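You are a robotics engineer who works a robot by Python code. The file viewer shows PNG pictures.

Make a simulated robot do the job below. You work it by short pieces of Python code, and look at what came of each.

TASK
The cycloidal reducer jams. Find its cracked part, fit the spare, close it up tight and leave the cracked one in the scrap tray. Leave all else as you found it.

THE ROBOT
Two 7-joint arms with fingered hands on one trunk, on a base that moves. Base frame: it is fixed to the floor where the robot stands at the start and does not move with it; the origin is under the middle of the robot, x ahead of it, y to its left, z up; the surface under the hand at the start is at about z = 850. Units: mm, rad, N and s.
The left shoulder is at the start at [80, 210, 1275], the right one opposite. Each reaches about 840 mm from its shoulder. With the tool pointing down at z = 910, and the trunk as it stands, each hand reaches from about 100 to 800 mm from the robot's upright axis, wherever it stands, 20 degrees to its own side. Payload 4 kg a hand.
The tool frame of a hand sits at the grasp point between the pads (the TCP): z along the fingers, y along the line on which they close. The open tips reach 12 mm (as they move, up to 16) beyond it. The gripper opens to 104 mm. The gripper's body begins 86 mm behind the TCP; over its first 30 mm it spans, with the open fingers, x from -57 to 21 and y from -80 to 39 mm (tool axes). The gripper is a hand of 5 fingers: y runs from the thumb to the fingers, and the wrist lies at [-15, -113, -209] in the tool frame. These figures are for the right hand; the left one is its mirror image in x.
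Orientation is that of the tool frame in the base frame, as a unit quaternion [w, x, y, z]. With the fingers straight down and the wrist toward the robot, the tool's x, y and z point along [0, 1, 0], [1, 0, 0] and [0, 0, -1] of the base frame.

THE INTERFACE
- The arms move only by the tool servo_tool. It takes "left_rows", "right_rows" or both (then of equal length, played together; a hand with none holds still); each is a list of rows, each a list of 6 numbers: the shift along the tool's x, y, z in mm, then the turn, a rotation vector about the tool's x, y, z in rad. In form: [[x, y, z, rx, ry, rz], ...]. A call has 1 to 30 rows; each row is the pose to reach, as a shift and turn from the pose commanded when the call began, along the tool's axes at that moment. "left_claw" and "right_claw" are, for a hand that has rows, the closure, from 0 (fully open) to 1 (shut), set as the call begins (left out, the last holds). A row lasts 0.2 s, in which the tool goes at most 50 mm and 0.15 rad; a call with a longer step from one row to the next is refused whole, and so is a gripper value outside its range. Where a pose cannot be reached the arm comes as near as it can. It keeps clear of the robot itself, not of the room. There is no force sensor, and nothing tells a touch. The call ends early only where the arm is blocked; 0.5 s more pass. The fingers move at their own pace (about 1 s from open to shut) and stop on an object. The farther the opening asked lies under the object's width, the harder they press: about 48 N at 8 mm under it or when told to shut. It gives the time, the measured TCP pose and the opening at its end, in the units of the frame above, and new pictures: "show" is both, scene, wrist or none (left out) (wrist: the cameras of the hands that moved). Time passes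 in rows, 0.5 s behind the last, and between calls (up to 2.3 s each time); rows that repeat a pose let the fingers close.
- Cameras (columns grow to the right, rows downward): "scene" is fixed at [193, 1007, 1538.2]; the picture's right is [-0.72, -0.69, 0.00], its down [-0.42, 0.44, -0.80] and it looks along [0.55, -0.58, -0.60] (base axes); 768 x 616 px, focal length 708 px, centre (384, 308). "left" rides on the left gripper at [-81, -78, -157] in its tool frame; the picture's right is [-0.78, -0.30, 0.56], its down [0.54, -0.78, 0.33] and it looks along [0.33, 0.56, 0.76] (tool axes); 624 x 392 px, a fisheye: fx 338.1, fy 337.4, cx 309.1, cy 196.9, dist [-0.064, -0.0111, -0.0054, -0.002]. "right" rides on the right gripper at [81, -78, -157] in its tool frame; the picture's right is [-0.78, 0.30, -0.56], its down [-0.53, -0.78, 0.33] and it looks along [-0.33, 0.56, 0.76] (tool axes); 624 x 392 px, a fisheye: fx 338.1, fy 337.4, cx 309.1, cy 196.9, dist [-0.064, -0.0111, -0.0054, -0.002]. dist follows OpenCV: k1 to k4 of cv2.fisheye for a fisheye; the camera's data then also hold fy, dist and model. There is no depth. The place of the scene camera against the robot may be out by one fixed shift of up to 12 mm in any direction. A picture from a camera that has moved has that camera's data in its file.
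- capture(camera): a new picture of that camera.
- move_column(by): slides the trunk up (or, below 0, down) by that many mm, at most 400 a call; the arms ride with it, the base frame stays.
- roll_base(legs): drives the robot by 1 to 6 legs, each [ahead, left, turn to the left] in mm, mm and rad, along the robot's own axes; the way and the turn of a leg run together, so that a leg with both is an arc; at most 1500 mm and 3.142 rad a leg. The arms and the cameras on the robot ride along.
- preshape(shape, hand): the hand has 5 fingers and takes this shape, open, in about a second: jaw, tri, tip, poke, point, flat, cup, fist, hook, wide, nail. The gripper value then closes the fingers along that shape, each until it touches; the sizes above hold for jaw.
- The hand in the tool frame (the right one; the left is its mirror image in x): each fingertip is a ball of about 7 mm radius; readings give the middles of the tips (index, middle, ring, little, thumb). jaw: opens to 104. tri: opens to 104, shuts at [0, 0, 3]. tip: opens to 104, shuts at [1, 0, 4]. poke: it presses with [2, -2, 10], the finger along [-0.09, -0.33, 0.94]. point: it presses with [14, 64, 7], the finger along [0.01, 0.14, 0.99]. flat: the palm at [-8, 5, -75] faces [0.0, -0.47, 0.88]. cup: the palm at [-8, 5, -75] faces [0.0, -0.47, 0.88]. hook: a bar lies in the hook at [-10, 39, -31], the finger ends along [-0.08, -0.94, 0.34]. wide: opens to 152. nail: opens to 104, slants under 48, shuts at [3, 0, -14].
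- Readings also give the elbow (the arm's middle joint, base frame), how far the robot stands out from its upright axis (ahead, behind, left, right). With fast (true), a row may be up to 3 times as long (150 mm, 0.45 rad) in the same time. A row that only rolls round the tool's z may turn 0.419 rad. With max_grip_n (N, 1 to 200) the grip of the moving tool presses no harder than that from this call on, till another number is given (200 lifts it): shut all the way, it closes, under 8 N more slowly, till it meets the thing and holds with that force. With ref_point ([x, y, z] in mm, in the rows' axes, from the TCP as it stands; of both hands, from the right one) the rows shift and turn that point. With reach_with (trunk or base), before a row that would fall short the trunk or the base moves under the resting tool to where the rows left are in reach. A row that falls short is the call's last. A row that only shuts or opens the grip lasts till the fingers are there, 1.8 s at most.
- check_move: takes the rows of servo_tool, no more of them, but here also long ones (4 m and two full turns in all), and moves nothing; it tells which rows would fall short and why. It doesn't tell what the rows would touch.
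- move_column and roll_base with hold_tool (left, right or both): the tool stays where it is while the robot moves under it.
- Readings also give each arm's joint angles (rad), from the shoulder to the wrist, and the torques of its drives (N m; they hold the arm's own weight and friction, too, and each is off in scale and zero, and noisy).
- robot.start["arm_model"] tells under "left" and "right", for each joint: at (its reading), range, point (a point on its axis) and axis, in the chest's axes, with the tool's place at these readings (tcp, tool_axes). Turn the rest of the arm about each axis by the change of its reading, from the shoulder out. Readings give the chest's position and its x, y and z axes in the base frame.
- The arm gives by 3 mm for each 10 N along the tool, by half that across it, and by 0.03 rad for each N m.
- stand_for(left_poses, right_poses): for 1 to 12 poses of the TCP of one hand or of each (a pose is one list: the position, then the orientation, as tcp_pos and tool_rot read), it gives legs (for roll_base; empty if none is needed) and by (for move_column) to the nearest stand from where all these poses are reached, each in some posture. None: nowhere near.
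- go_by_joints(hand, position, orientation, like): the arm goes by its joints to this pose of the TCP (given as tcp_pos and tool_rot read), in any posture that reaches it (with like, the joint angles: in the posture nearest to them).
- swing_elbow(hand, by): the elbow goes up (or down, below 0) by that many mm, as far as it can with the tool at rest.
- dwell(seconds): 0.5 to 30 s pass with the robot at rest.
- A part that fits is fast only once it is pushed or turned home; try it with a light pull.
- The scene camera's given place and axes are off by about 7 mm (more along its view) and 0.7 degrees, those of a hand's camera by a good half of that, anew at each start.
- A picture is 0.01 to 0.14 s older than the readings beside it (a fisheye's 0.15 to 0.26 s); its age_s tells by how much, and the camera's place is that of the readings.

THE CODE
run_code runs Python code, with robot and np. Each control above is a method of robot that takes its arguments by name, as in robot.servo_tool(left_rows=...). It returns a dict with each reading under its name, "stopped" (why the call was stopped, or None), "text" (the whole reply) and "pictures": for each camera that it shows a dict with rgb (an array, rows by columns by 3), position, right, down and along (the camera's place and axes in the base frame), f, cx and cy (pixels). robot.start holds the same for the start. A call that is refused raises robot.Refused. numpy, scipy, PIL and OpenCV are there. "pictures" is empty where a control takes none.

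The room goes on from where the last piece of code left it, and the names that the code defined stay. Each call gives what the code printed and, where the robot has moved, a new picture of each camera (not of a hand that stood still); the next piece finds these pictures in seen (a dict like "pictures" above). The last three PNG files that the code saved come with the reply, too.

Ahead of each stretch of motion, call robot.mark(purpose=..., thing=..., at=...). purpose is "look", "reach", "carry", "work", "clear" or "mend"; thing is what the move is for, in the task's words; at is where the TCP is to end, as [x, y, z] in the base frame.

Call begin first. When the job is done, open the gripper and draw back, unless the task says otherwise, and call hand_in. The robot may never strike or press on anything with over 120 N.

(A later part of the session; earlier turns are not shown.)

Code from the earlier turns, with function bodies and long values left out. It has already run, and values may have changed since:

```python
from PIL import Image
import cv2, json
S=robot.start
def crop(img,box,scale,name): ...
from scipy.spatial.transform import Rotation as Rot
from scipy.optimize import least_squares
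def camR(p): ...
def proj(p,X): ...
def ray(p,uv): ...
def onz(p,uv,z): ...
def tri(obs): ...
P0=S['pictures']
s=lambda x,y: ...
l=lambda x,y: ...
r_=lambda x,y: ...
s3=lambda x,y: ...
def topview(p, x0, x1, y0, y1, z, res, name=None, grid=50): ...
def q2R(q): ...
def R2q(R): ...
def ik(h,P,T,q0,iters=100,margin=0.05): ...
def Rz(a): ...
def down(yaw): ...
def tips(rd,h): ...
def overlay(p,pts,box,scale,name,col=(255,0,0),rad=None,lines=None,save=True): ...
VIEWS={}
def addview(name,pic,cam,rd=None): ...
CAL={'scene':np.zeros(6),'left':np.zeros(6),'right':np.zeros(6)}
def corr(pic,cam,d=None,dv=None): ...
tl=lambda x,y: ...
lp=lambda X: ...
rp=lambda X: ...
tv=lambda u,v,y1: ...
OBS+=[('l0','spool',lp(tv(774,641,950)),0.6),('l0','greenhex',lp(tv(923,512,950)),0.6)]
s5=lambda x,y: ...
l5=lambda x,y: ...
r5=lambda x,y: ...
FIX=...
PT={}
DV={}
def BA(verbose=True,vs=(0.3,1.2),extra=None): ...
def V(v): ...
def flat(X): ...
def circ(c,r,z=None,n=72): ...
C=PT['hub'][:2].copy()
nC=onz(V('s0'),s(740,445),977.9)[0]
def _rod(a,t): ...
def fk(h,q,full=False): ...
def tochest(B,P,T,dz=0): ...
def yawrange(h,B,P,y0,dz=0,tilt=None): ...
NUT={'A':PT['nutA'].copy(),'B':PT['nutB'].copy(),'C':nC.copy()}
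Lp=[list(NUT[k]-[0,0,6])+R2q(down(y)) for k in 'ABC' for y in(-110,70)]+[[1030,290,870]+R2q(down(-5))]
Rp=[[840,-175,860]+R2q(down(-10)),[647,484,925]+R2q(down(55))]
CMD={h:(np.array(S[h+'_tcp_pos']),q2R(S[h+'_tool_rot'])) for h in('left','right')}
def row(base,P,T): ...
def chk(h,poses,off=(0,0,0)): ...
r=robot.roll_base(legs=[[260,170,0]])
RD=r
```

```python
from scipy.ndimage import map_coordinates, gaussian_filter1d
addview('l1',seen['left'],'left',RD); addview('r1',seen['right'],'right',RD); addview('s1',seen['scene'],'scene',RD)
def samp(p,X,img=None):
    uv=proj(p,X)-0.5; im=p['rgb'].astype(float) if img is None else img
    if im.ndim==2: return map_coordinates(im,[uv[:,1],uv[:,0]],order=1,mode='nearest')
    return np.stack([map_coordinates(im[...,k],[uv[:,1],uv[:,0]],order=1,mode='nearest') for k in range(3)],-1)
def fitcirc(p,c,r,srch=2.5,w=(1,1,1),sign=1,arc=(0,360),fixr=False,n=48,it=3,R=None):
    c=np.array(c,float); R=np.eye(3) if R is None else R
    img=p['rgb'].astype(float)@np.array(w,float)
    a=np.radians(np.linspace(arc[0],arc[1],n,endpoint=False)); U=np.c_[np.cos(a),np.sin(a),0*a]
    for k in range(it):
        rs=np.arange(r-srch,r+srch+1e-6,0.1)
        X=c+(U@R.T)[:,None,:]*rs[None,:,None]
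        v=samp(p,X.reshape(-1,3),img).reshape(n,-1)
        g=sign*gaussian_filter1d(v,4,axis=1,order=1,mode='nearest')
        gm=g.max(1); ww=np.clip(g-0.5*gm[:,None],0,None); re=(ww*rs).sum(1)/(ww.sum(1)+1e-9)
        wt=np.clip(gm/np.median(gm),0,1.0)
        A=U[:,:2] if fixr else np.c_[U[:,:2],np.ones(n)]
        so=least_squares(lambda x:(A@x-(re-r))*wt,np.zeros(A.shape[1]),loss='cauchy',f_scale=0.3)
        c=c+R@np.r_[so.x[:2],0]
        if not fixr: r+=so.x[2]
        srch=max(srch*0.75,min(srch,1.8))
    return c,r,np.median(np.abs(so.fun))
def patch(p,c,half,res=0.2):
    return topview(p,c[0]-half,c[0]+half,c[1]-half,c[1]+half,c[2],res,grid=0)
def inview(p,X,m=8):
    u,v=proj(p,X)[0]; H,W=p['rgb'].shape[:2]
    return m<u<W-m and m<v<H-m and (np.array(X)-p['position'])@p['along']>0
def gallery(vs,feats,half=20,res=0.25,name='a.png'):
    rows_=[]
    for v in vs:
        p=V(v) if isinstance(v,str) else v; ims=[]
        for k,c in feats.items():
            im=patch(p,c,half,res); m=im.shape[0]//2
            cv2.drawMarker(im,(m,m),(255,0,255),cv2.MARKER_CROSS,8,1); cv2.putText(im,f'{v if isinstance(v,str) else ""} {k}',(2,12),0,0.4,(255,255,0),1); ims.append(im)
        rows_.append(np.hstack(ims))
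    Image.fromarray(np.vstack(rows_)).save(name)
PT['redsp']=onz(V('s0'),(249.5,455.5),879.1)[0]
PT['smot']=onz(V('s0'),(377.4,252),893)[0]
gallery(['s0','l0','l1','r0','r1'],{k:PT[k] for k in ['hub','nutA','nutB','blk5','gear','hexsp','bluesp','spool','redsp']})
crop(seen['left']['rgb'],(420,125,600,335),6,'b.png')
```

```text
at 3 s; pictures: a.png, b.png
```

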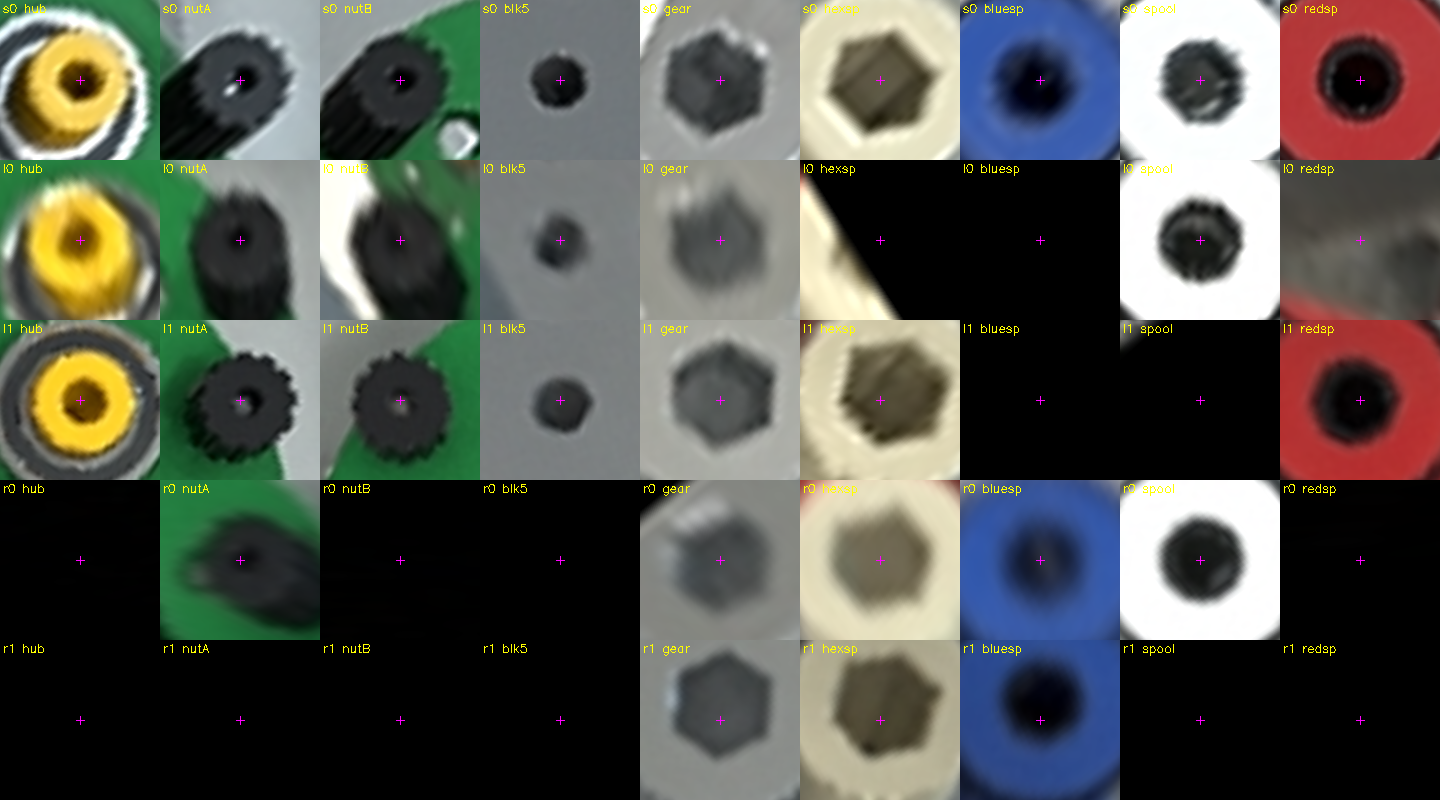

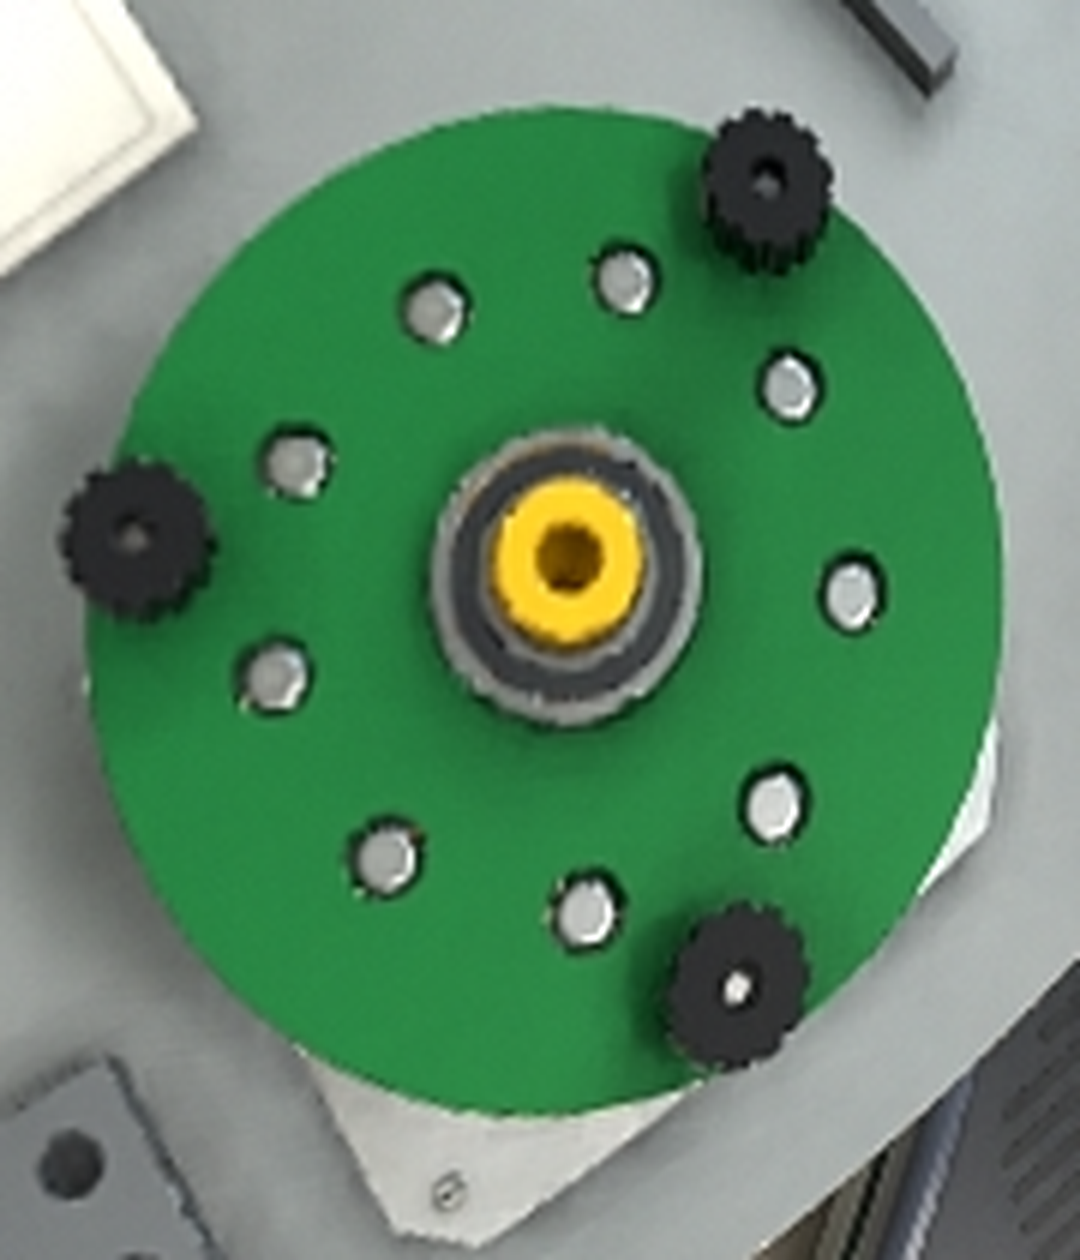

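```python
b5=PT['blk5'].copy(); e1=(PT['blk1']-PT['blk3'])/2; e2=b5-PT['blk2']
for i,(a,b) in enumerate([(1,-1),(0,-1),(-1,-1),(1,0),(0,0),(-1,0),(1,1),(0,1),(-1,1)]): PT['blk%d'%(i+1)]=b5+a*e1+b*e2
for i in range(9):
    a=np.radians(-46.1-40*i); PT['h%d'%(i+1)]=np.array([C[0]+51.8*np.cos(a),C[1]+51.8*np.sin(a),963.5])
FE={'hub':(5,(1,1,0)),'spool':(10,(1,1,1)),'redsp':(10,(1,0,0)),'bluesp':(9.5,(0,0,1)),'gear':(12,(1,1,1)),'hexsp':(12,(1,1,1))}
FE.update({'blk%d'%i:(6.7,(1,1,1)) for i in range(1,10)}); FE.update({'h%d'%i:(6.5,(-1,1.6,-0.6)) for i in range(1,10)})
def auto(v,keys,show=False,tol=0.35):
    global OBS
    p=V(v); out=[]
    for k in keys:
        if not inview(p,PT[k]): continue
        r0,w=FE[k]; c,r,e=fitcirc(p,PT[k],r0,srch=4 if r0>8 else 2.5,w=w)
        ok=abs(r-r0)<1.2 and e<(0.7 if k in('gear','hexsp') else tol)
        out.append(f"{k}:{(c-PT[k])[:2].round(1)} r{r:.1f} e{e:.2f}{'' if ok else ' X'}")
        OBS=[o for o in OBS if not(o[0]==v and o[1]==k)]
        if ok: OBS.append((v,k,proj(p,c)[0],0.25 if VIEWS[v]['cam']=='scene' else 0.35))
    if show: print(v,'; '.join(out))
OBS=[o for o in OBS if o[1] not in FE and o[1] not in('motor','teal','orange')]
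blk=['blk%d'%i for i in range(1,10)]; hs=['h%d'%i for i in range(1,10)]
vis={'s0':['hub','spool','redsp','bluesp','gear','hexsp']+blk+[k for k in hs if k!='h4'],
'l0':['hub','spool','gear','blk1','blk2','blk3','blk4','blk5','blk6','h1','h2','h3','h4','h8','h9'],
'l1':['hub','redsp','gear','hexsp']+blk+hs,'r0':['spool','bluesp','hexsp','gear'],'r1':['bluesp','hexsp','gear']}
l6=lambda x,y:np.array([420+x/6,125+y/6])
PT['nutC']=nC.copy()
OBS+=[('l1','nutA',l6(768,180),0.5),('l1','nutB',l6(136,535),0.5),('l1','nutC',l6(738,986),0.5),('s0','nutC',s(740,444),0.5),('l1','scr2',l6(449,1191),0.5)]
def prune():
    global OBS
    cnt={}
    for o in OBS: cnt[o[1]]=cnt.get(o[1],0)+1
    OBS=[o for o in OBS if cnt[o[1]]>1]
for it in range(2):
    for v in vis: auto(v,vis[v],show=it==1)
    prune(); BA(verbose=it==1,extra=flat)
print(DV)
```

```text
s0 hub:[0. 0.] r5.2 e0.17; spool:[ 0. -0.] r10.4 e0.24; redsp:[-0.1 -0. ] r10.7 e0.09; bluesp:[ 0.3 -0.1] r9.7 e0.14; gear:[-0.1 -0.2] r12.4 e0.20; hexsp:[-0.3  0.3] r12.3 e0.33; blk1:[-0.1  0. ] r6.6 e0.16; blk2:[ 0. -0.] r6.6 e0.21; blk3:[ 0.1 -0. ] r6.8 e0.26; blk4:[-0. -0.] r6.7 e0.17; blk5:[-0.   0.1] r6.6 e0.17; blk6:[-0.  0.] r6.6 e0.14; blk7:[-0.   0.1] r6.5 e0.20; blk8:[0. 0.] r6.7 e0.13; blk9:[0.  0.1] r6.7 e0.11; h1:[-0.2  0.3] r6.2 e0.12; h2:[0.  0.2] r6.2 e0.09; h3:[-0.2  0.2] r5.9 e0.10; h5:[-0.2  0. ] r6.3 e0.15; h6:[-0.2  0.2] r6.5 e0.12; h7:[-0.4 -0. ] r6.3 e0.14; h8:[-0.4  0. ] r6.2 e0.12; h9:[-0.2  0.3] r6.2 e0.09
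l0 hub:[ 0.1 -0. ] r5.1 e0.15; spool:[0.2 0.1] r10.4 e0.10; gear:[-0.6  0.4] r11.8 e0.18; blk1:[ 0.  -0.1] r6.6 e0.12; blk2:[0.2 0.4] r6.5 e0.13; blk3:[0.1 0.1] r6.8 e0.19; blk4:[0.1 0.5] r6.5 e0.11; blk5:[ 0.2 -0.2] r6.3 e0.12; blk6:[-0.1 -0.4] r6.3 e0.16; h1:[-0.6  0. ] r6.1 e0.04; h2:[-0.6 -0. ] r5.9 e0.03; h3:[-0.5 -0.1] r5.9 e0.04; h4:[-0.2  0.2] r6.1 e0.04; h8:[-0.2 -0.2] r6.0 e0.08; h9:[-0.4  0.3] r6.1 e0.05
l1 hub:[-0.1  0. ] r5.5 e0.10; redsp:[0.2 0.1] r10.6 e0.18; gear:[0.2 0.1] r12.7 e0.23; hexsp:[ 0.1 -0.8] r12.9 e0.26; blk1:[ 0.1 -0. ] r7.1 e0.09; blk2:[-0.1 -0.1] r6.7 e0.11; blk3:[-0.3 -0.1] r6.7 e0.13; blk4:[ 0.  -0.1] r6.9 e0.17; blk5:[-0.1 -0. ] r6.8 e0.17; blk6:[-0.1  0.1] r7.0 e0.13; blk7:[-0.  -0.2] r7.0 e0.06; blk8:[-0.1 -0.1] r6.8 e0.13; blk9:[-0.1 -0.2] r6.8 e0.10; h1:[-0.1 -0.2] r6.5 e0.04; h2:[-0.1 -0.2] r6.4 e0.08; h3:[ 0. -0.] r6.6 e0.04; h4:[-0.  -0.1] r6.4 e0.05; h5:[0.1 0.1] r6.6 e0.07; h6:[0.1 0. ] r6.5 e0.09; h7:[0.2 0.2] r6.5 e0.11; h8:[0.2 0.3] r6.5 e0.08; h9:[-0.  -0.2] r6.4 e0.04
r0 spool:[-0.1 -0.1] r10.4 e0.07; bluesp:[-0.5 -0.2] r9.7 e0.09; hexsp:[-0.   0.4] r12.4 e0.19
r1 bluesp:[ 0.2 -0. ] r9.9 e0.07; hexsp:[ 0.2 -0.1] r12.5 e0.28; gear:[ 0.2 -0. ] r12.5 e0.39
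cost 19.53290482124831 252
scene [ -2.04   5.34  -4.71  -8.26 -18.26  11.55] [1.96 1.93 1.94 2.19 2.   1.86]
left [ 1.43  0.06  2.13  2.51 -2.86  1.24] [0.77 0.8  0.88 2.11 2.14 1.98]
right [-4.15  0.47 -2.53  0.28 -0.39 -0.74] [1.05 1.04 1.45 3.29 3.49 2.12]
blk1 [619.58 618.36 866.58] [0.95 0.94 1.22] 0.1
blk2 [589.59 616.34 866.69] [0.91 0.93 1.21] 0.2
blk3 [559.81 614.39 866.68] [0.88 0.93 1.21] 0.2
blk4 [617.69 648.17 866.66] [0.97 0.97 1.22] 0.2
blk5 [587.71 646.22 866.57] [0.93 0.97 1.22] 0.2
blk6 [557.79 644.18 866.57] [0.9  0.96 1.22] 0.2
blk7 [615.84 678.15 866.56] [1.   1.02 1.23] 0.1
blk8 [585.77 676.08 866.61] [0.96 1.02 1.23] 0.1
blk9 [555.88 674.1  866.57] [0.93 1.01 1.23] 0.2
bluesp [1080.04  180.44  879.08] [2.17 1.49 2.14] 0.1
gear [903.39 416.06 859.09] [1.39 1.   1.44] 0.2
greenhex [735.13 122.26 869.11] [1.47 1.29 1.86] 0.2
h1 [683.92 447.46 963.22] [0.85 0.75 0.97] 0.1
h2 [651.45 432.97 963.25] [0.8  0.74 0.96] 0.2
h3 [617.16 442.86 963.21] [0.75 0.72 0.95] 0.1
h4 [597.45 472.39 963.3 ] [0.78 0.73 0.97] 0.1
h5 [601.53 507.79 963.29] [0.76 0.74 0.97] 0.2
h6 [627.28 532.35 963.23] [0.8  0.75 0.97] 0.1
h7 [662.52 534.63 963.29] [0.85 0.77 0.98] 0.3
h8 [691.33 513.49 963.28] [0.88 0.76 0.98] 0.3
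h9 [699.74 479.14 963.28] [0.88 0.76 0.98] 0.2
hexsp [923.69 244.6  905.  ] [1.36 1.01 1.57] 0.2
hub [648.12 484.62 976.  ] [0.81 0.72 1.01] 0.1
nutA [677.11 419.16 978.81] [0.91 0.82 1.11] 0.4
nutB [690.78 542.59 978.91] [0.98 0.82 1.14] 0.9
nutC [576.62 493.03 979.72] [0.8  0.81 1.3 ] 0.1
redsp [710.43 728.76 881.44] [1.2  1.13 1.41] 0.1
scr1 [584.06 410.11 858.2 ] [1.05 0.99 1.29] 0.1
scr2 [574.46 549.7  858.18] [0.95 0.93 1.27] 0.4
spool [612.3  256.86 879.7 ] [0.93 0.91 1.21] 0.1
{'l0': array([ 0.07,  0.01, -0.11,  0.13,  0.74, -0.22]), 'r0': array([ 0.02, -0.09,  0.01,  0.57,  0.45,  0.24]), 'l1': array([-0.05, -0.01,  0.14,  0.01, -0.93,  0.29]), 'r1': array([-0.07,  0.1 , -0.05, -0.55, -0.47, -0.29])}
at 3 s; pictures: none, as the robot has not moved
```

```python
H=np.array([PT[k] for k in hs]); C=H[:,:2].mean(0)
ph=np.mean([(np.degrees(np.arctan2(*(H[i,:2]-C)[::-1]))+40*i+180)%360-180 for i in range(9)]); print(C,ph,np.hypot(*(H[:,:2]-C).T))
def pol(r,a,z,c=None):
    c=C if c is None else c
    return np.array([c[0]+r*np.cos(np.radians(a)),c[1]+r*np.sin(np.radians(a)),z])
NUT={'A':pol(71.8,ph-20,979),'B':pol(71.8,ph+100,979),'C':pol(71.8,ph+220,979)}; print(NUT)
robot.mark(purpose='reach',thing='cover nut of the reducer',at=list(NUT['B']))
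r=robot.preshape(shape='tri',hand='left'); print(r['text']); RD=r
```

```text
[648.04 484.79] -46.285634060598625 [51.77 51.93 52.07 52.09 51.88 51.9  51.91 51.94 52.  ]
{'A': array([676.92, 419.05, 979.  ]), 'B': array([690.53, 542.66, 979.  ]), 'C': array([576.67, 492.65, 979.  ])}
t: 3.6
left_tcp_pos: [652.8, 612.0, 1122.6]
left_tool_rot: [0.0, 0.706, 0.708, -0.001]
left_width: 102.1
left_shape: tri
left_fingertips: [[-7.7, 57.7, 3.2], [9.0, 58.1, 3.6], [26.0, -7.3, -52.6], [37.4, -8.4, -57.1], [-0.1, -59.5, 1.8]]
left_joint angles: [1.484, 0.998, -0.742, 1.883, 1.114, -1.784, -0.066]
left_joint torques: [-0.2, 15.49, 2.4, 1.93, 0.14, 0.88, -0.02]
left_elbow: [347.7, 624.6, 1099.3]
right_tcp_pos: [842.5, 215.8, 1096.9]
right_tool_rot: [0.0, 0.707, 0.707, -0.001]
right_width: 103.5
right_shape: jaw
right_fingertips: [[5.6, 58.7, 2.3], [-11.2, 58.3, 3.8], [-28.1, 58.8, -0.3], [-43.1, 56.6, -19.7], [0.1, -57.9, 2.1]]
right_joint angles: [0.068, 1.854, -1.833, 1.29, 1.283, -1.194, 1.333]
right_joint torques: [0.12, 13.27, 4.09, -2.62, -0.74, 0.1, 0.02]
right_elbow: [623.2, -78.5, 1366.5]
trunk travel left (down, up): [-650.0, 190.0]
robot x, y, heading: [258.1, 170.9, 0.006]
stands out: [659.0, 270.0, 526.0, 315.0]
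chest position: [263.0, 170.8, 1274.6]
chest axes: [[1.0, 0.0016, -0.0024], [-0.0016, 1.0, -0.0013], [0.0024, 0.0013, 1.0]]
at 4 s; pictures: scene
```

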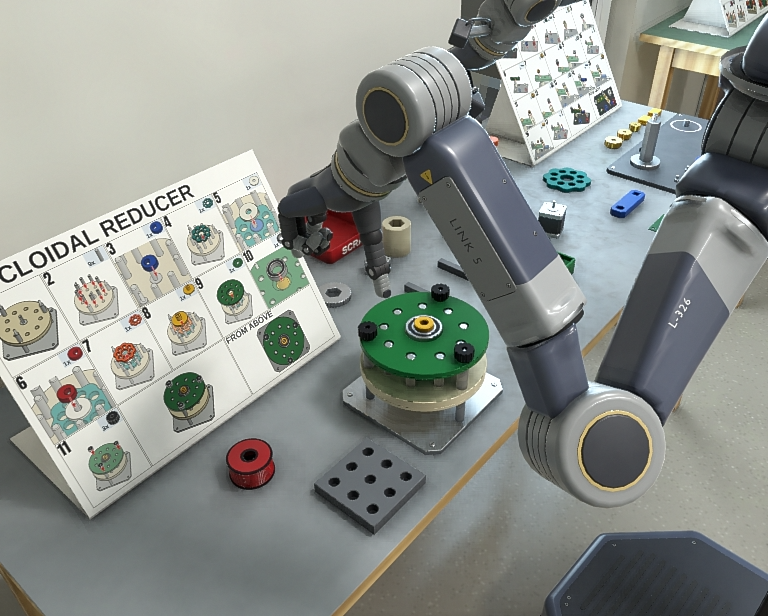

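```python
def pose(rd,h): return np.array(rd[h+'_tcp_pos']),q2R(rd[h+'_tool_rot'])
CMD['left']=(np.array([653.05,612.15,1122.45]),pose(RD,'left')[1]); CMD['right']=(np.array([842.65,216.0,1096.8]),pose(RD,'right')[1])
def yawof(T): return np.degrees(np.arctan2(T[1,1],T[0,1]))
def path(start,way,vmax=40,wmax=0.14,ease=True):
    """poses along the waypoints, corners kept, slow first and last step"""
    K=[start]+[(np.array(P,float),T) for P,T in way]
    d=[max(np.linalg.norm(K[i+1][0]-K[i][0])/vmax,Rot.from_matrix(K[i][1].T@K[i+1][1]).magnitude()/wmax,1e-6) for i in range(len(K)-1)]
    cum=np.r_[0,np.cumsum(d)]; tot=cum[-1]
    if ease and tot>1.5:
        n=int(np.ceil(tot+1)); st=np.ones(n); st[0]=st[-1]=0.5; ts=np.cumsum(st)/st.sum()*tot
    else:
        n=max(1,int(np.ceil(tot))); ts=np.linspace(0,tot,n+1)[1:]
    out=[]
    for t in ts:
        i=min(np.searchsorted(cum,t-1e-9)-1,len(d)-1); i=max(i,0); f=min(1,(t-cum[i])/d[i])
        out.append((K[i][0]+(K[i+1][0]-K[i][0])*f,K[i][1]@Rot.from_rotvec(Rot.from_matrix(K[i][1].T@K[i+1][1]).as_rotvec()*f).as_matrix()))
    return out
LOG=[]
def rep(r,h):
    P,T=pose(r,h); e=Rot.from_matrix(T@CMD[h][1].T).as_rotvec()
    print(f"t{r['t']} {h} tcp{P} yaw{yawof(T):.1f} err{P-CMD[h][0]} rot(mrad){(e*1000).round(0)} w{r[h+'_width']} elbow{np.round(r[h+'_elbow'])} stopped:{r['stopped']}")
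def play(poses,claw=None,grip=None,show=None,quiet=False):
    """poses: {hand:[(P,T),...]}"""
    global RD
    n=max(len(v) for v in poses.values()); poses={h:v+[v[-1]]*(n-len(v)) for h,v in poses.items()}
    for i0 in range(0,n,30):
        kw={}
        for h,v in poses.items():
            kw[h+'_rows']=[row(CMD[h],*p) for p in v[i0:i0+30]]
            if claw is not None and i0==0:
                c=claw.get(h) if isinstance(claw,dict) else claw
                if c is not None: kw[h+'_claw']=float(c)
        if grip is not None and i0==0: kw['max_grip_n']=grip
        if show and i0+30>=n: kw['show']=show
        r=robot.servo_tool(**kw); RD=r
        for h,v in poses.items():
            p=v[min(i0+30,n)-1]; CMD[h]=(np.array(p[0],float),p[1]); LOG.append((h,CMD[h],r))
        if r['stopped']:
            print(r['text']); raise RuntimeError('stopped')
    if not quiet:
        for h in poses: rep(r,h)
    extra=[l for l in r['text'].split('\n') if l and not l.split(':')[0] in r]
    if extra: print('NOTE',extra)
    return r
def go(h,way,claw=None,grip=None,show=None,quiet=False,**k): return play({h:path(CMD[h],way,**k)},claw,grip,show,quiet)
def ft(h='left'): print(np.array(RD[h+'_fingertips']).tolist(),'q',RD[h+'_joint angles'],'tau',RD[h+'_joint torques'])
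way=[(NUT['B']+[0,0,22],down(-120))]
print(chk('left',way))
go('left',way,claw=0.6); ft()
```

```text
every row is in reach
left fingertips at the last pose, as now bent (base frame): [[653.0, 496.0, 999.0], [668.0, 487.0, 998.0], [714.0, 536.0, 1055.0], [726.0, 531.0, 1059.0], [719.0, 594.0, 1000.0]]
t7.3 left tcp[689.7 543.  999.5] yaw-120.4 err[-0.83  0.34 -1.5 ] rot(mrad)[-1.  2. -7.] w42.3 elbow[ 459.  648. 1214.] stopped:None
[[-9.2, 27.8, 3.4], [8.8, 27.5, 2.8], [24.6, -7.4, -55.3], [36.6, -8.5, -61.5], [0.5, -28.5, 2.8]] q [1.091, 1.367, -1.491, 1.091, 1.925, -1.862, -2.028] tau [0.19, 19.64, 3.25, 1.65, 0.89, -0.22, 0.1]
at 7 s; pictures: scene, left
```

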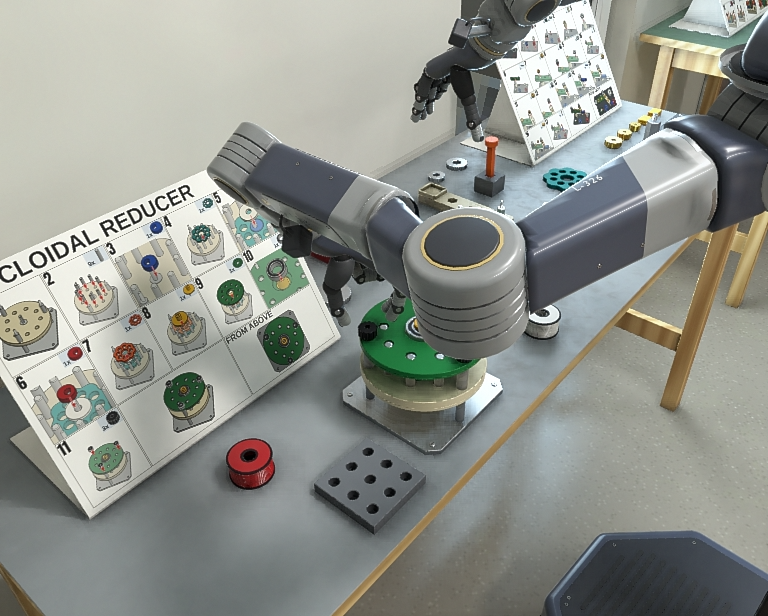

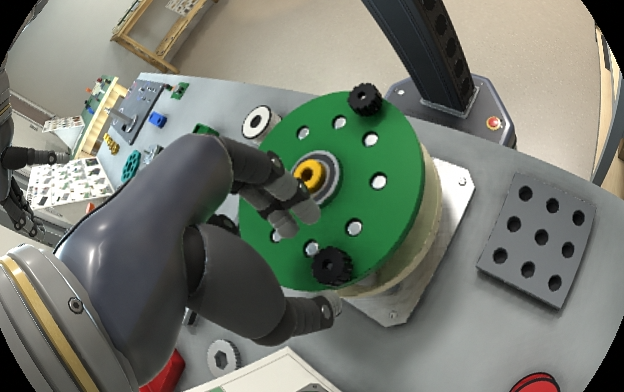

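```python
addview('l2',seen['left'],'left',RD); addview('s2',seen['scene'],'scene',RD)
print(seen['left']['age_s'], seen['left']['position'], pose(RD,'left')[0]+pose(RD,'left')[1]@[-81,-78,-157])
vis['l2']=['hub','spool','gear']+blk+['h3','h4','h5','h6','h7']
for it in range(2):
    auto('l2',vis['l2'],show=True); prune(); BA(verbose=False,extra=flat)
def upd():
    global C,ph,NUT,ZC
    H=np.array([PT[k] for k in hs]); C=H[:,:2].mean(0); ZC=H[:,2].mean()
    ph=np.mean([(np.degrees(np.arctan2(*(H[i,:2]-C)[::-1]))+40*i+180)%360-180 for i in range(9)])
    NUT={'A':pol(72,ph-20,ZC+15.8),'B':pol(72,ph+100,ZC+15.8),'C':pol(72,ph+220,ZC+15.8)}
    print('C',C,'ph',ph,'ZC',ZC,'R',np.hypot(*(H[:,:2]-C).T).mean(),'hub',PT['hub'],'blk',PT['blk5'],CAL)
upd()
L=[circ(n,12,z) for n in NUT.values() for z in (ZC+15.8,ZC+4)]+[circ(C,82,ZC),circ(C,23.5,ZC+5)]
overlay(V('l2'),tips(RD,'left'),(230,70,450,350),5,'a.png',lines=L,rad=7)
```

```text
0.172 [ 657.1  651.9 1156.1] [ 659.65  651.47 1156.42]
l2 hub:[-3.2  0.6] r5.2 e0.14; spool:[-5.4 -1.1] r10.5 e0.20; gear:[-6.8 -1.8] r12.4 e0.34; blk1:[-2.9 -1.4] r6.8 e0.13; blk2:[-2.7 -1.2] r6.9 e0.14; blk3:[-2.5 -1. ] r7.0 e0.09; blk4:[-2.7 -1.5] r6.9 e0.18; blk5:[-2.4 -1.4] r6.9 e0.12; blk6:[-2.2 -1.2] r6.8 e0.14; blk7:[-2.7 -1.7] r6.8 e0.13; blk8:[-2.3 -1.5] r6.8 e0.17; blk9:[-2.1 -1.2] r6.9 e0.11; h3:[-2.9  0.8] r6.5 e0.07; h4:[-2.5  0.6] r6.4 e0.10; h5:[-2.5  0.2] r6.5 e0.06; h6:[-2.8 -0.2] r6.5 e0.05; h7:[-3.2 -0.3] r6.4 e0.08
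l2 hub:[-0.2  0.2] r5.3 e0.13; spool:[-0.4  0. ] r10.6 e0.16; gear:[-0.8 -0.2] r12.5 e0.32; blk1:[-0.  -0.1] r6.8 e0.14; blk2:[ 0. -0.] r6.9 e0.15; blk3:[0. 0.] r7.0 e0.09; blk4:[ 0.  -0.1] r6.9 e0.18; blk5:[ 0.1 -0.1] r6.9 e0.12; blk6:[ 0.1 -0. ] r6.8 e0.14; blk7:[-0.  -0.1] r6.8 e0.13; blk8:[ 0.1 -0. ] r6.8 e0.16; blk9:[0.1 0.1] r6.9 e0.11; h3:[-0.   0.3] r6.6 e0.08; h4:[0.1 0.1] r6.5 e0.10; h5:[0.1 0. ] r6.5 e0.06; h6:[-0.1 -0.1] r6.5 e0.06; h7:[-0.  -0.1] r6.5 e0.08
C [646.58 484.76] ph -46.207303324496344 ZC 963.0093384530624 R 51.93750530058314 hub [646.59 484.71 975.74] blk [585.75 646.09 866.54] {'scene': array([ -3.3 ,   6.46,  -4.83,  -8.05, -15.75,   8.5 ]), 'left': array([ 1.01,  0.39,  0.73, -0.66, -1.76, -0.12]), 'right': array([-4.31,  0.5 , -3.89, -2.15, -1.42, -3.  ])}
at 7 s; pictures: a.png
```

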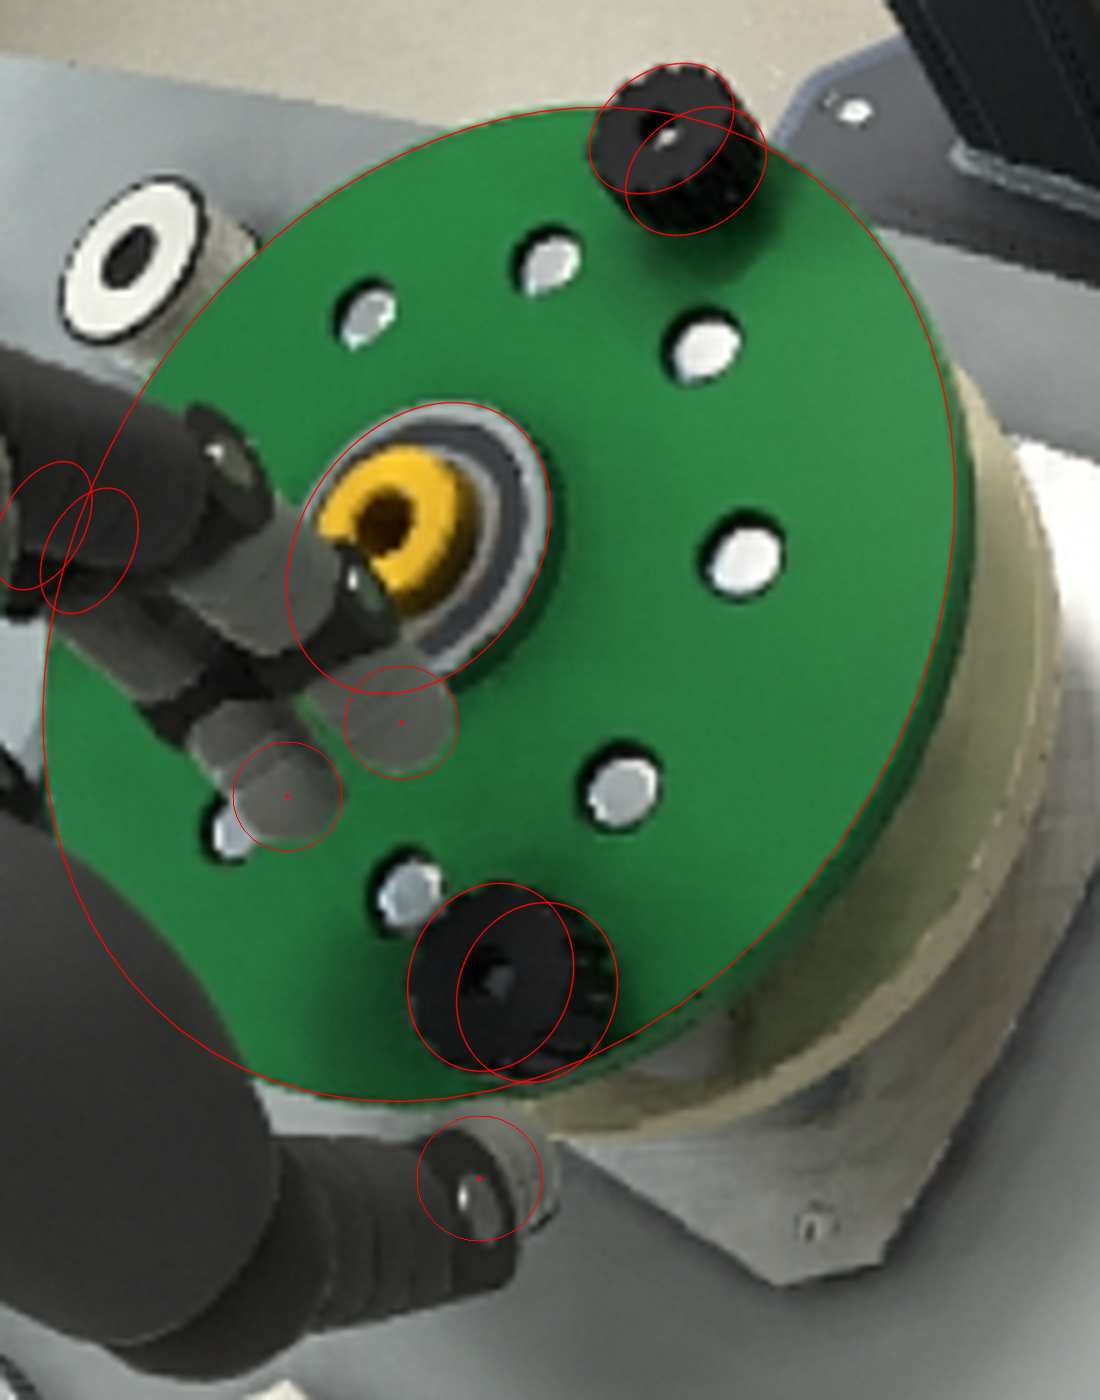

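```python
r=robot.capture(camera='left'); print(r['text']); p=r['pictures']['left']; print(p['position'],camR(p).T, camR(seen['left']).T)
for v in('l0','l1','l2'):
    P,T=pose(VIEWS[v]['rd'],'left'); pc=VIEWS[v]['pic']; print(v,T.T@(pc['position']-P),Rot.from_matrix(T.T@camR(pc)).as_rotvec()*1000)
```

```text
taken
[ 657.1  651.9 1156.1] [[-0.52  0.65 -0.56]
 [ 0.85  0.4  -0.34]
 [ 0.01 -0.65 -0.76]] [[-0.52  0.65 -0.56]
 [ 0.85  0.4  -0.34]
 [ 0.01 -0.65 -0.76]]
l0 [ -80.84  -78.7  -156.87] [ -676.27  -669.44 -2505.42]
l1 [ -79.9   -78.75 -156.98] [ -671.36  -671.77 -2505.75]
l2 [ -83.42  -77.08 -156.67] [ -674.92  -673.39 -2508.  ]
at 7 s; pictures: none, as the robot has not moved
```

```python
MT={}
for h in('left','right'):
    P,T=pose(S,h); pc=P0[h]; MT[h]=(T.T@(pc['position']-P),T.T@camR(pc)); print(h,MT[h][0],MT[h][1].T)
# use both mirror images for a better nominal mount
Mx=np.diag([-1,1,1.])
pm=(MT['left'][0]+Mx@MT['right'][0])/2; Rm=Rot.from_matrix([MT['left'][1],Mx@MT['right'][1]@Mx]).mean().as_matrix(); print(pm,Rm.T)
def tcp_from(pic,h):
    T=camR(pic)@MT[h][1].T; return pic['position']-T@MT[h][0],T
for v in('l0','l1','l2'):
    P,T=tcp_from(VIEWS[v]['pic'],'left'); print(v,P,yawof(T),T[:,2],pose(VIEWS[v]['rd'],'left')[0])
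print(CMD['left'][0]); print({k:v for k,v in r.items() if k!='pictures'})
```

```text
left [ -80.84  -78.7  -156.87] [[-0.77 -0.3   0.56]
 [ 0.54 -0.78  0.33]
 [ 0.34  0.55  0.76]]
right [  77.88  -78.22 -158.8 ] [[-0.78  0.3  -0.56]
 [-0.54 -0.78  0.33]
 [-0.33  0.55  0.76]]
[ -79.36  -78.46 -157.84] [[-0.78 -0.3   0.56]
 [ 0.54 -0.78  0.33]
 [ 0.33  0.55  0.76]]
l0 [ 393.8  442.8 1122.9] 1.9132563200850145e-15 [ 0. -0. -1.] [ 393.8  442.8 1122.9]
l1 [ 653.46  612.56 1122.16] 0.0762704883845668 [-0.   -0.01 -1.  ] [ 653.3  612.3 1122.3]
l2 [686.3  542.82 999.3 ] -120.27146671788707 [-0.01 -0.   -1.  ] [689.7 543.  999.5]
[ 690.53  542.66 1001.  ]
{'stopped': None, 'text': 'taken', 'taken': ''}
at 7 s; pictures: none, as the robot has not moved
```

```python
r=robot.dwell(seconds=0.5); RD=r; rep(r,'left'); print(r['text'])
p=robot.capture(camera='left')['pictures']['left']; print(p['position'],tcp_from(p,'left')[0])
P,T=pose(VIEWS['r1']['rd'],'right'); print(T.T@(VIEWS['r1']['pic']['position']-P))
```

```text
t7.8 left tcp[689.5 543.8 999.5] yaw-120.0 err[-1.03  1.14 -1.5 ] rot(mrad)[-3.  3. -0.] w42.3 elbow[ 459.  648. 1214.] stopped:None
t: 7.8
left_tcp_pos: [689.5, 543.8, 999.5]
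left_tool_rot: [0.002, 0.966, -0.259, -0.001]
left_width: 42.3
left_shape: tri
left_fingertips: [[-9.2, 27.8, 3.4], [8.8, 27.5, 2.8], [24.6, -7.4, -55.3], [36.6, -8.5, -61.5], [0.5, -28.5, 2.8]]
left_joint angles: [1.091, 1.367, -1.489, 1.089, 1.923, -1.862, -2.026]
left_joint torques: [-0.01, 20.25, 3.14, 1.64, 0.99, -0.29, 0.08]
left_elbow: [458.8, 648.3, 1213.5]
right_tcp_pos: [842.7, 215.9, 1096.7]
right_tool_rot: [0.0, 0.707, 0.707, -0.001]
right_width: 103.5
right_shape: jaw
right_fingertips: [[5.6, 58.7, 2.3], [-11.2, 58.3, 3.8], [-28.1, 58.8, -0.3], [-43.1, 56.6, -19.7], [0.1, -57.9, 2.1]]
right_joint angles: [0.068, 1.852, -1.834, 1.292, 1.281, -1.192, 1.337]
right_joint torques: [0.04, 13.88, 3.41, -2.28, -0.77, 0.06, 0.01]
right_elbow: [626.0, -78.3, 1367.2]
trunk travel left (down, up): [-650.0, 190.0]
robot x, y, heading: [258.1, 170.9, 0.006]
stands out: [659.0, 270.0, 545.0, 315.0]
chest position: [264.1, 171.4, 1276.0]
chest axes: [[1.0, 0.0015, -0.003], [-0.0015, 1.0, -0.0013], [0.003, 0.0013, 1.0]]
[ 658.4  651.2 1156.5] [688.15 542.34 999.65]
[  78.48  -76.32 -157.7 ]
at 8 s; pictures: scene
```

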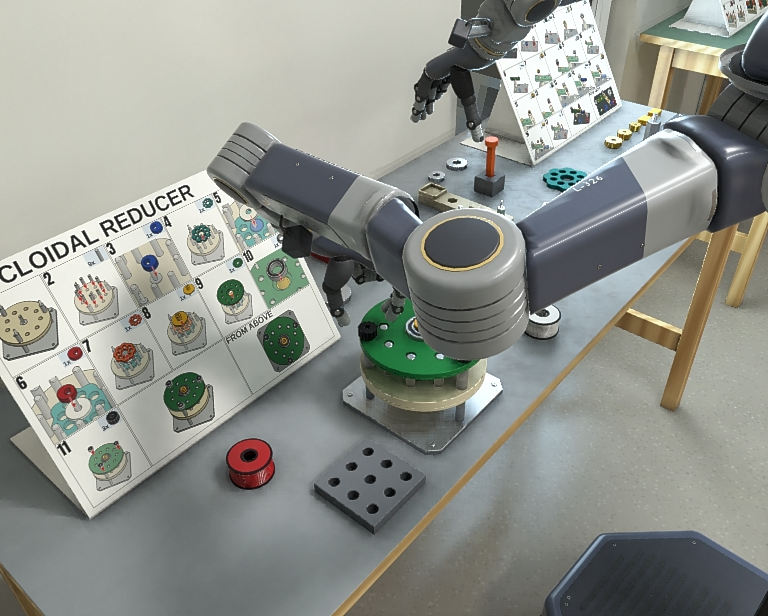

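```python
NOM={'left':(np.array([-81,-78,-157.]),Rm),'right':(np.array([81,-78,-157.]),Mx@Rm@Mx)}
def dpose(PT_,dv):
    P,T=PT_
    if dv is None: return P,T
    return P+T@dv[:3],T@Rot.from_rotvec(dv[3:]/1000).as_matrix()
def camof(pic,h,PT_,d=None):
    d=CAL[h] if d is None else d
    P,T=PT_; pm_,Rm_=NOM[h]; q=dict(pic)
    q['position']=P+T@(pm_+Rm_@d[:3]); q['right'],q['down'],q['along']=(T@Rm_@Rot.from_rotvec(d[3:]/1000).as_matrix()).T
    return q
def vcam(v,d=None,dv=None):
    w=VIEWS[v]
    if w['cam']=='scene': return corr(w['pic'],'scene',d)
    return camof(w['pic'],w['cam'],dpose(w['tcp'],dv),d)
def addview(name,pic,cam,rd=None):
    VIEWS[name]=dict(pic=pic,cam=cam,rd=rd,tcp=None if cam=='scene' else pose(rd,cam))
for v in list(VIEWS): addview(v,VIEWS[v]['pic'],VIEWS[v]['cam'],VIEWS[v]['rd'])
VIEWS['l2']['tcp']=(np.array([689.6,543.4,999.5]),Rot.from_matrix([VIEWS['l2']['tcp'][1],pose(RD,'left')[1]]).mean().as_matrix())
def V(v): return vcam(v,None,DV.get(v))
def Vtcp(v): return dpose(VIEWS[v]['tcp'],DV.get(v))
TIPOBS=[]  # (hand, tip in tool frame, pixel, sigma)
for v,Xf,uv,sg in FIX:
    if v!='s0':
        h=VIEWS[v]['cam']; P,T=pose(S,h); TIPOBS.append((h,T.T@(Xf-P),uv,sg))
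FIX=[f for f in FIX if f[0]=='s0']
TIPOBS+=[('left',np.array([-9.2,27.8,3.4]),np.array([230+399/5,70+719/5]),1.0),('left',np.array([8.8,27.5,2.8]),np.array([230+287/5,70+793/5]),1.0)]
from scipy.sparse import lil_matrix
def BA(verbose=True,vs=(0.45,2.5),extra=None):
    names=sorted({o[1] for o in OBS}); vn=[v for v in VIEWS if VIEWS[v]['cam']!='scene' and any(o[0]==v for o in OBS)]
    x0=np.r_[CAL['scene'],CAL['left'],CAL['right'],np.concatenate([DV.get(v,np.zeros(6)) for v in vn]),np.concatenate([PT[n] for n in names])]
    ci={'scene':0,'left':6,'right':12}; o0=18+6*len(vn); byv={}
    for o in OBS: byv.setdefault(o[0],[]).append(o)
    pre={v:([names.index(o[1]) for o in os_],np.array([o[2] for o in os_]),np.array([o[3] for o in os_])[:,None]) for v,os_ in byv.items()}
    def res(x):
        r=[x[0:3]/9,x[3:6]/10,x[6:9]/3,x[9:12]/6,x[12:15]/3,x[15:18]/6]
        for i,v in enumerate(vn): r+=[x[18+6*i:21+6*i]/vs[0],x[21+6*i:24+6*i]/vs[1]]
        X=x[o0:].reshape(-1,3); cams={}
        for v,(ix,uv,sg) in pre.items():
            c=VIEWS[v]['cam']; dv=x[18+6*vn.index(v):24+6*vn.index(v)] if v in vn else None
            cams[v]=cp=vcam(v,x[ci[c]:ci[c]+6],dv); r.append(((proj(cp,X[ix])-uv)/sg).ravel())
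        for v,Xf,uv,sg in FIX: r.append((proj(cams['s0'],Xf)[0]-uv)/sg)
        for h in('left','right'):
            cp=camof(P0[h],h,(np.zeros(3),np.eye(3)),x[ci[h]:ci[h]+6]); t=[o for o in TIPOBS if o[0]==h]
            r.append(((proj(cp,[o[1] for o in t])-np.array([o[2] for o in t]))/np.array([o[3] for o in t])[:,None]).ravel())
        if extra: r.append(extra(dict(zip(names,X))))
        return np.concatenate(r)
    so=least_squares(res,x0,loss='soft_l1',f_scale=2,max_nfev=12); x=so.x
    for c in ci: CAL[c]=x[ci[c]:ci[c]+6]
    for i,v in enumerate(vn): DV[v]=x[18+6*i:24+6*i]
    for i,n in enumerate(names): PT[n]=x[o0+3*i:o0+3*i+3]
    if verbose:
        sd=np.sqrt(np.diag(np.linalg.inv(so.jac.T@so.jac))); print('cost',so.cost,len(so.fun))
        for c in ci: print(c,CAL[c],sd[ci[c]:ci[c]+6])
        for v in vn: print(v,DV[v])
DV.clear(); BA(extra=flat); upd()
```

```text
cost 24.028627362249935 296
scene [ -3.35   5.77  -3.38  -8.48 -15.93   9.26] [1.67 1.58 1.54 1.77 1.84 1.6 ]
left [ 1.67 -0.3   1.82  0.31 -1.5  -0.19] [0.52 0.53 0.7  1.93 1.88 1.95]
right [-1.3   0.96 -2.71 -1.27 -0.63 -1.41] [1.11 1.12 1.46 3.59 3.66 2.54]
l0 [-0.21 -0.22  0.03  0.79  0.5   0.55]
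r0 [-0.06 -0.17  0.04 -0.02 -1.1  -0.48]
l1 [ 0.24  0.1   0.85 -0.44  0.69  1.79]
r1 [ 0.14 -0.02  0.04  0.31  0.87  0.08]
l2 [ 0.22  0.01 -0.88 -0.74 -0.76 -3.32]
C [647.74 483.91] ph -46.23391161831803 ZC 962.2644371529223 R 51.87818398849166 hub [647.78 483.82 974.98] blk [586.99 645.32 865.86] {'scene': array([ -3.35,   5.77,  -3.38,  -8.48, -15.93,   9.26]), 'left': array([ 1.67, -0.3 ,  1.82,  0.31, -1.5 , -0.19]), 'right': array([-1.3 ,  0.96, -2.71, -1.27, -0.63, -1.41])}
at 8 s; pictures: none, as the robot has not moved
```

```python
BIAS={'left':np.array([-0.7,0.5,-1.5]),'right':np.zeros(3)}
def tgt(h,Pw,T,off=(0,0,0)):
    """command that puts the tool point off at Pw"""
    return (np.array(Pw,float)-T@np.array(off,float)-BIAS[h],T)
NOFF=np.array([0,-1.0,0])
robot.mark(purpose='reach',thing='cover nut B',at=list(NUT['B']-[0,0,2.5]))
go('left',[tgt('left',NUT['B']-[0,0,2.5],down(-120),NOFF)],vmax=12)
r=play({'left':[CMD['left']]},claw=1.0); ft()
def tipcircle(rd,h='left'):
    t=np.array(rd[h+'_fingertips'])[[0,1,4]]
    A=2*(t[1:,:2]-t[0,:2]); b=(t[1:,:2]**2).sum(1)-(t[0,:2]**2).sum(); c=np.linalg.solve(A,b)
    return c,np.linalg.norm(t[0,:2]-c)
print(tipcircle(r))
```

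```text
t9.6 left tcp[688.  540.2 976.9] yaw-120.0 err[-2.5  -0.42 -0.16] rot(mrad)[-2.  1. -0.] w42.3 elbow[ 454.  647. 1201.] stopped:None
t11.3 left tcp[689.1 541.6 977.8] yaw-120.0 err[-1.4   0.98  0.74] rot(mrad)[-3.  5. -0.] w18.2 elbow[ 456.  644. 1202.] stopped:None
[[-8.1, 11.5, 4.2], [9.8, 12.4, 3.4], [24.2, -6.8, -57.3], [36.3, -8.0, -63.5], [-1.0, -17.5, 1.3]] q [1.089, 1.321, -1.504, 1.08, 1.883, -1.834, -2.047] tau [-0.65, 20.34, 3.67, 1.96, 1.68, 0.34, -0.19]
(array([ 1.53, -1.51]), np.float64(16.18624010521408))
at 11 s; pictures: scene, left
```

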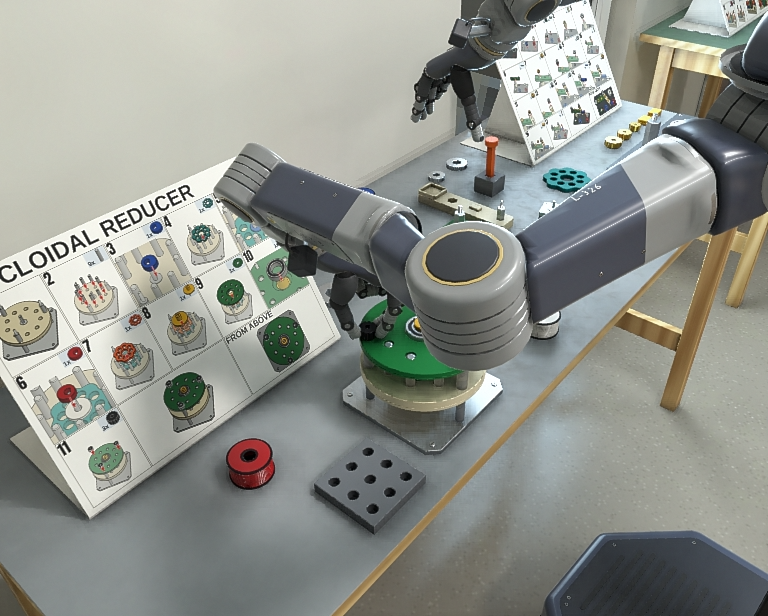

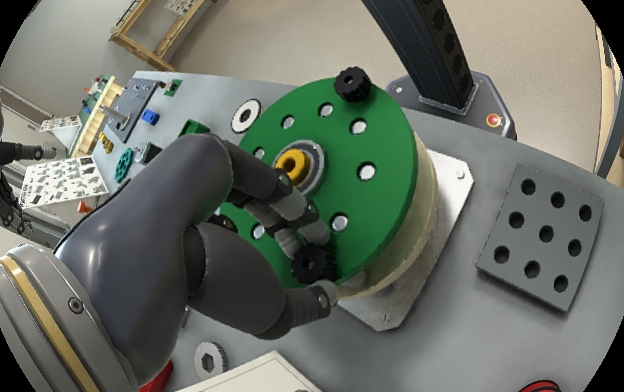

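```python
NV=[10]
def locate(h='left',keys=None,pic=None,rd=None,show=False,keep=False,prior=(0.7,3)):
    """tool pose from known round features in the hand picture"""
    pic=pic or robot.capture(camera=h)['pictures'][h]; rd=rd or RD
    tc=pose(rd,h); dv=np.zeros(6); keys=keys or [k for k in FE]
    for it in range(3):
        p=camof(pic,h,dpose(tc,dv)); ob=[]
        for k in keys:
            if k not in PT or not inview(p,PT[k]): continue
            if masked(h,proj(p,PT[k])[0]): continue
            r0,w=FE[k][:2]; c,r,e=fitcirc(p,PT[k],r0,srch=(4 if r0>8 else 3) if it==0 else 2,w=w,it=2)
            if abs(r-r0)<0.9 and e<(0.45 if k in('gear','hexsp') else 0.25) and np.linalg.norm(c-PT[k])<(6 if it==0 else 1.5): ob.append((k,proj(p,c)[0]))
        if not ob: print('no features'); break
        X=np.array([PT[k] for k,_ in ob]); uv=np.array([u for _,u in ob])
        so=least_squares(lambda d:np.r_[((proj(camof(pic,h,dpose(tc,d)),X)-uv)/0.3).ravel(),d[:3]/prior[0],d[3:]/prior[1]],dv,loss='cauchy',f_scale=2); dv=so.x
    p=camof(pic,h,dpose(tc,dv)); P,T=dpose(tc,dv)
    if ob:
        e=np.linalg.norm(proj(p,X)-uv,axis=1)
        if show: print('loc',len(ob),'feat, res',np.median(e).round(2),'dv',dv.round(1),'tcp',P,'yaw %.1f'%yawof(T),'z',T[:,2].round(3))
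        if keep:
            NV[0]+=1; v=h[0]+str(NV[0]); addview(v,pic,h,rd); DV[v]=dv
            for (k,u),ee in zip(ob,e):
                if ee<0.9: OBS.append((v,k,u,0.35))
    p['tcp']=(P,T); return p
def masked(h,uv):
    u,v=uv
    if h=='right': u=618-u
    return cv2.pointPolygonTest(np.array([[0,240],[50,245],[130,175],[195,130],[230,135],[240,215],[300,290],[290,345],[190,310],[140,392],[0,392]],np.float32),(float(u),float(v)),True)>-6
p=locate(pic=seen['left'],show=True,keep=True)
P,T=p['tcp']; print('nut in tool',T.T@(NUT['B']-P))
overlay(p,P+np.array(RD['left_fingertips'])[[0,1,4]]@T.T,(250,190,370,330),9,'a.png',lines=[circ(NUT['B'],12)],rad=7)
crop(seen['scene']['rgb'],(310,270,430,370),9,'b.png')
```

```text
loc 18 feat, res 0.12 dv [-0.   1.9  0.7 -1.4  0.5  1.5] tcp [688.14 539.97 977.14] yaw -120.1 z [-0.01 -0.   -1.  ]
nut in tool [ 0.85 -2.82 -0.95]
at 11 s; pictures: a.png, b.png
```

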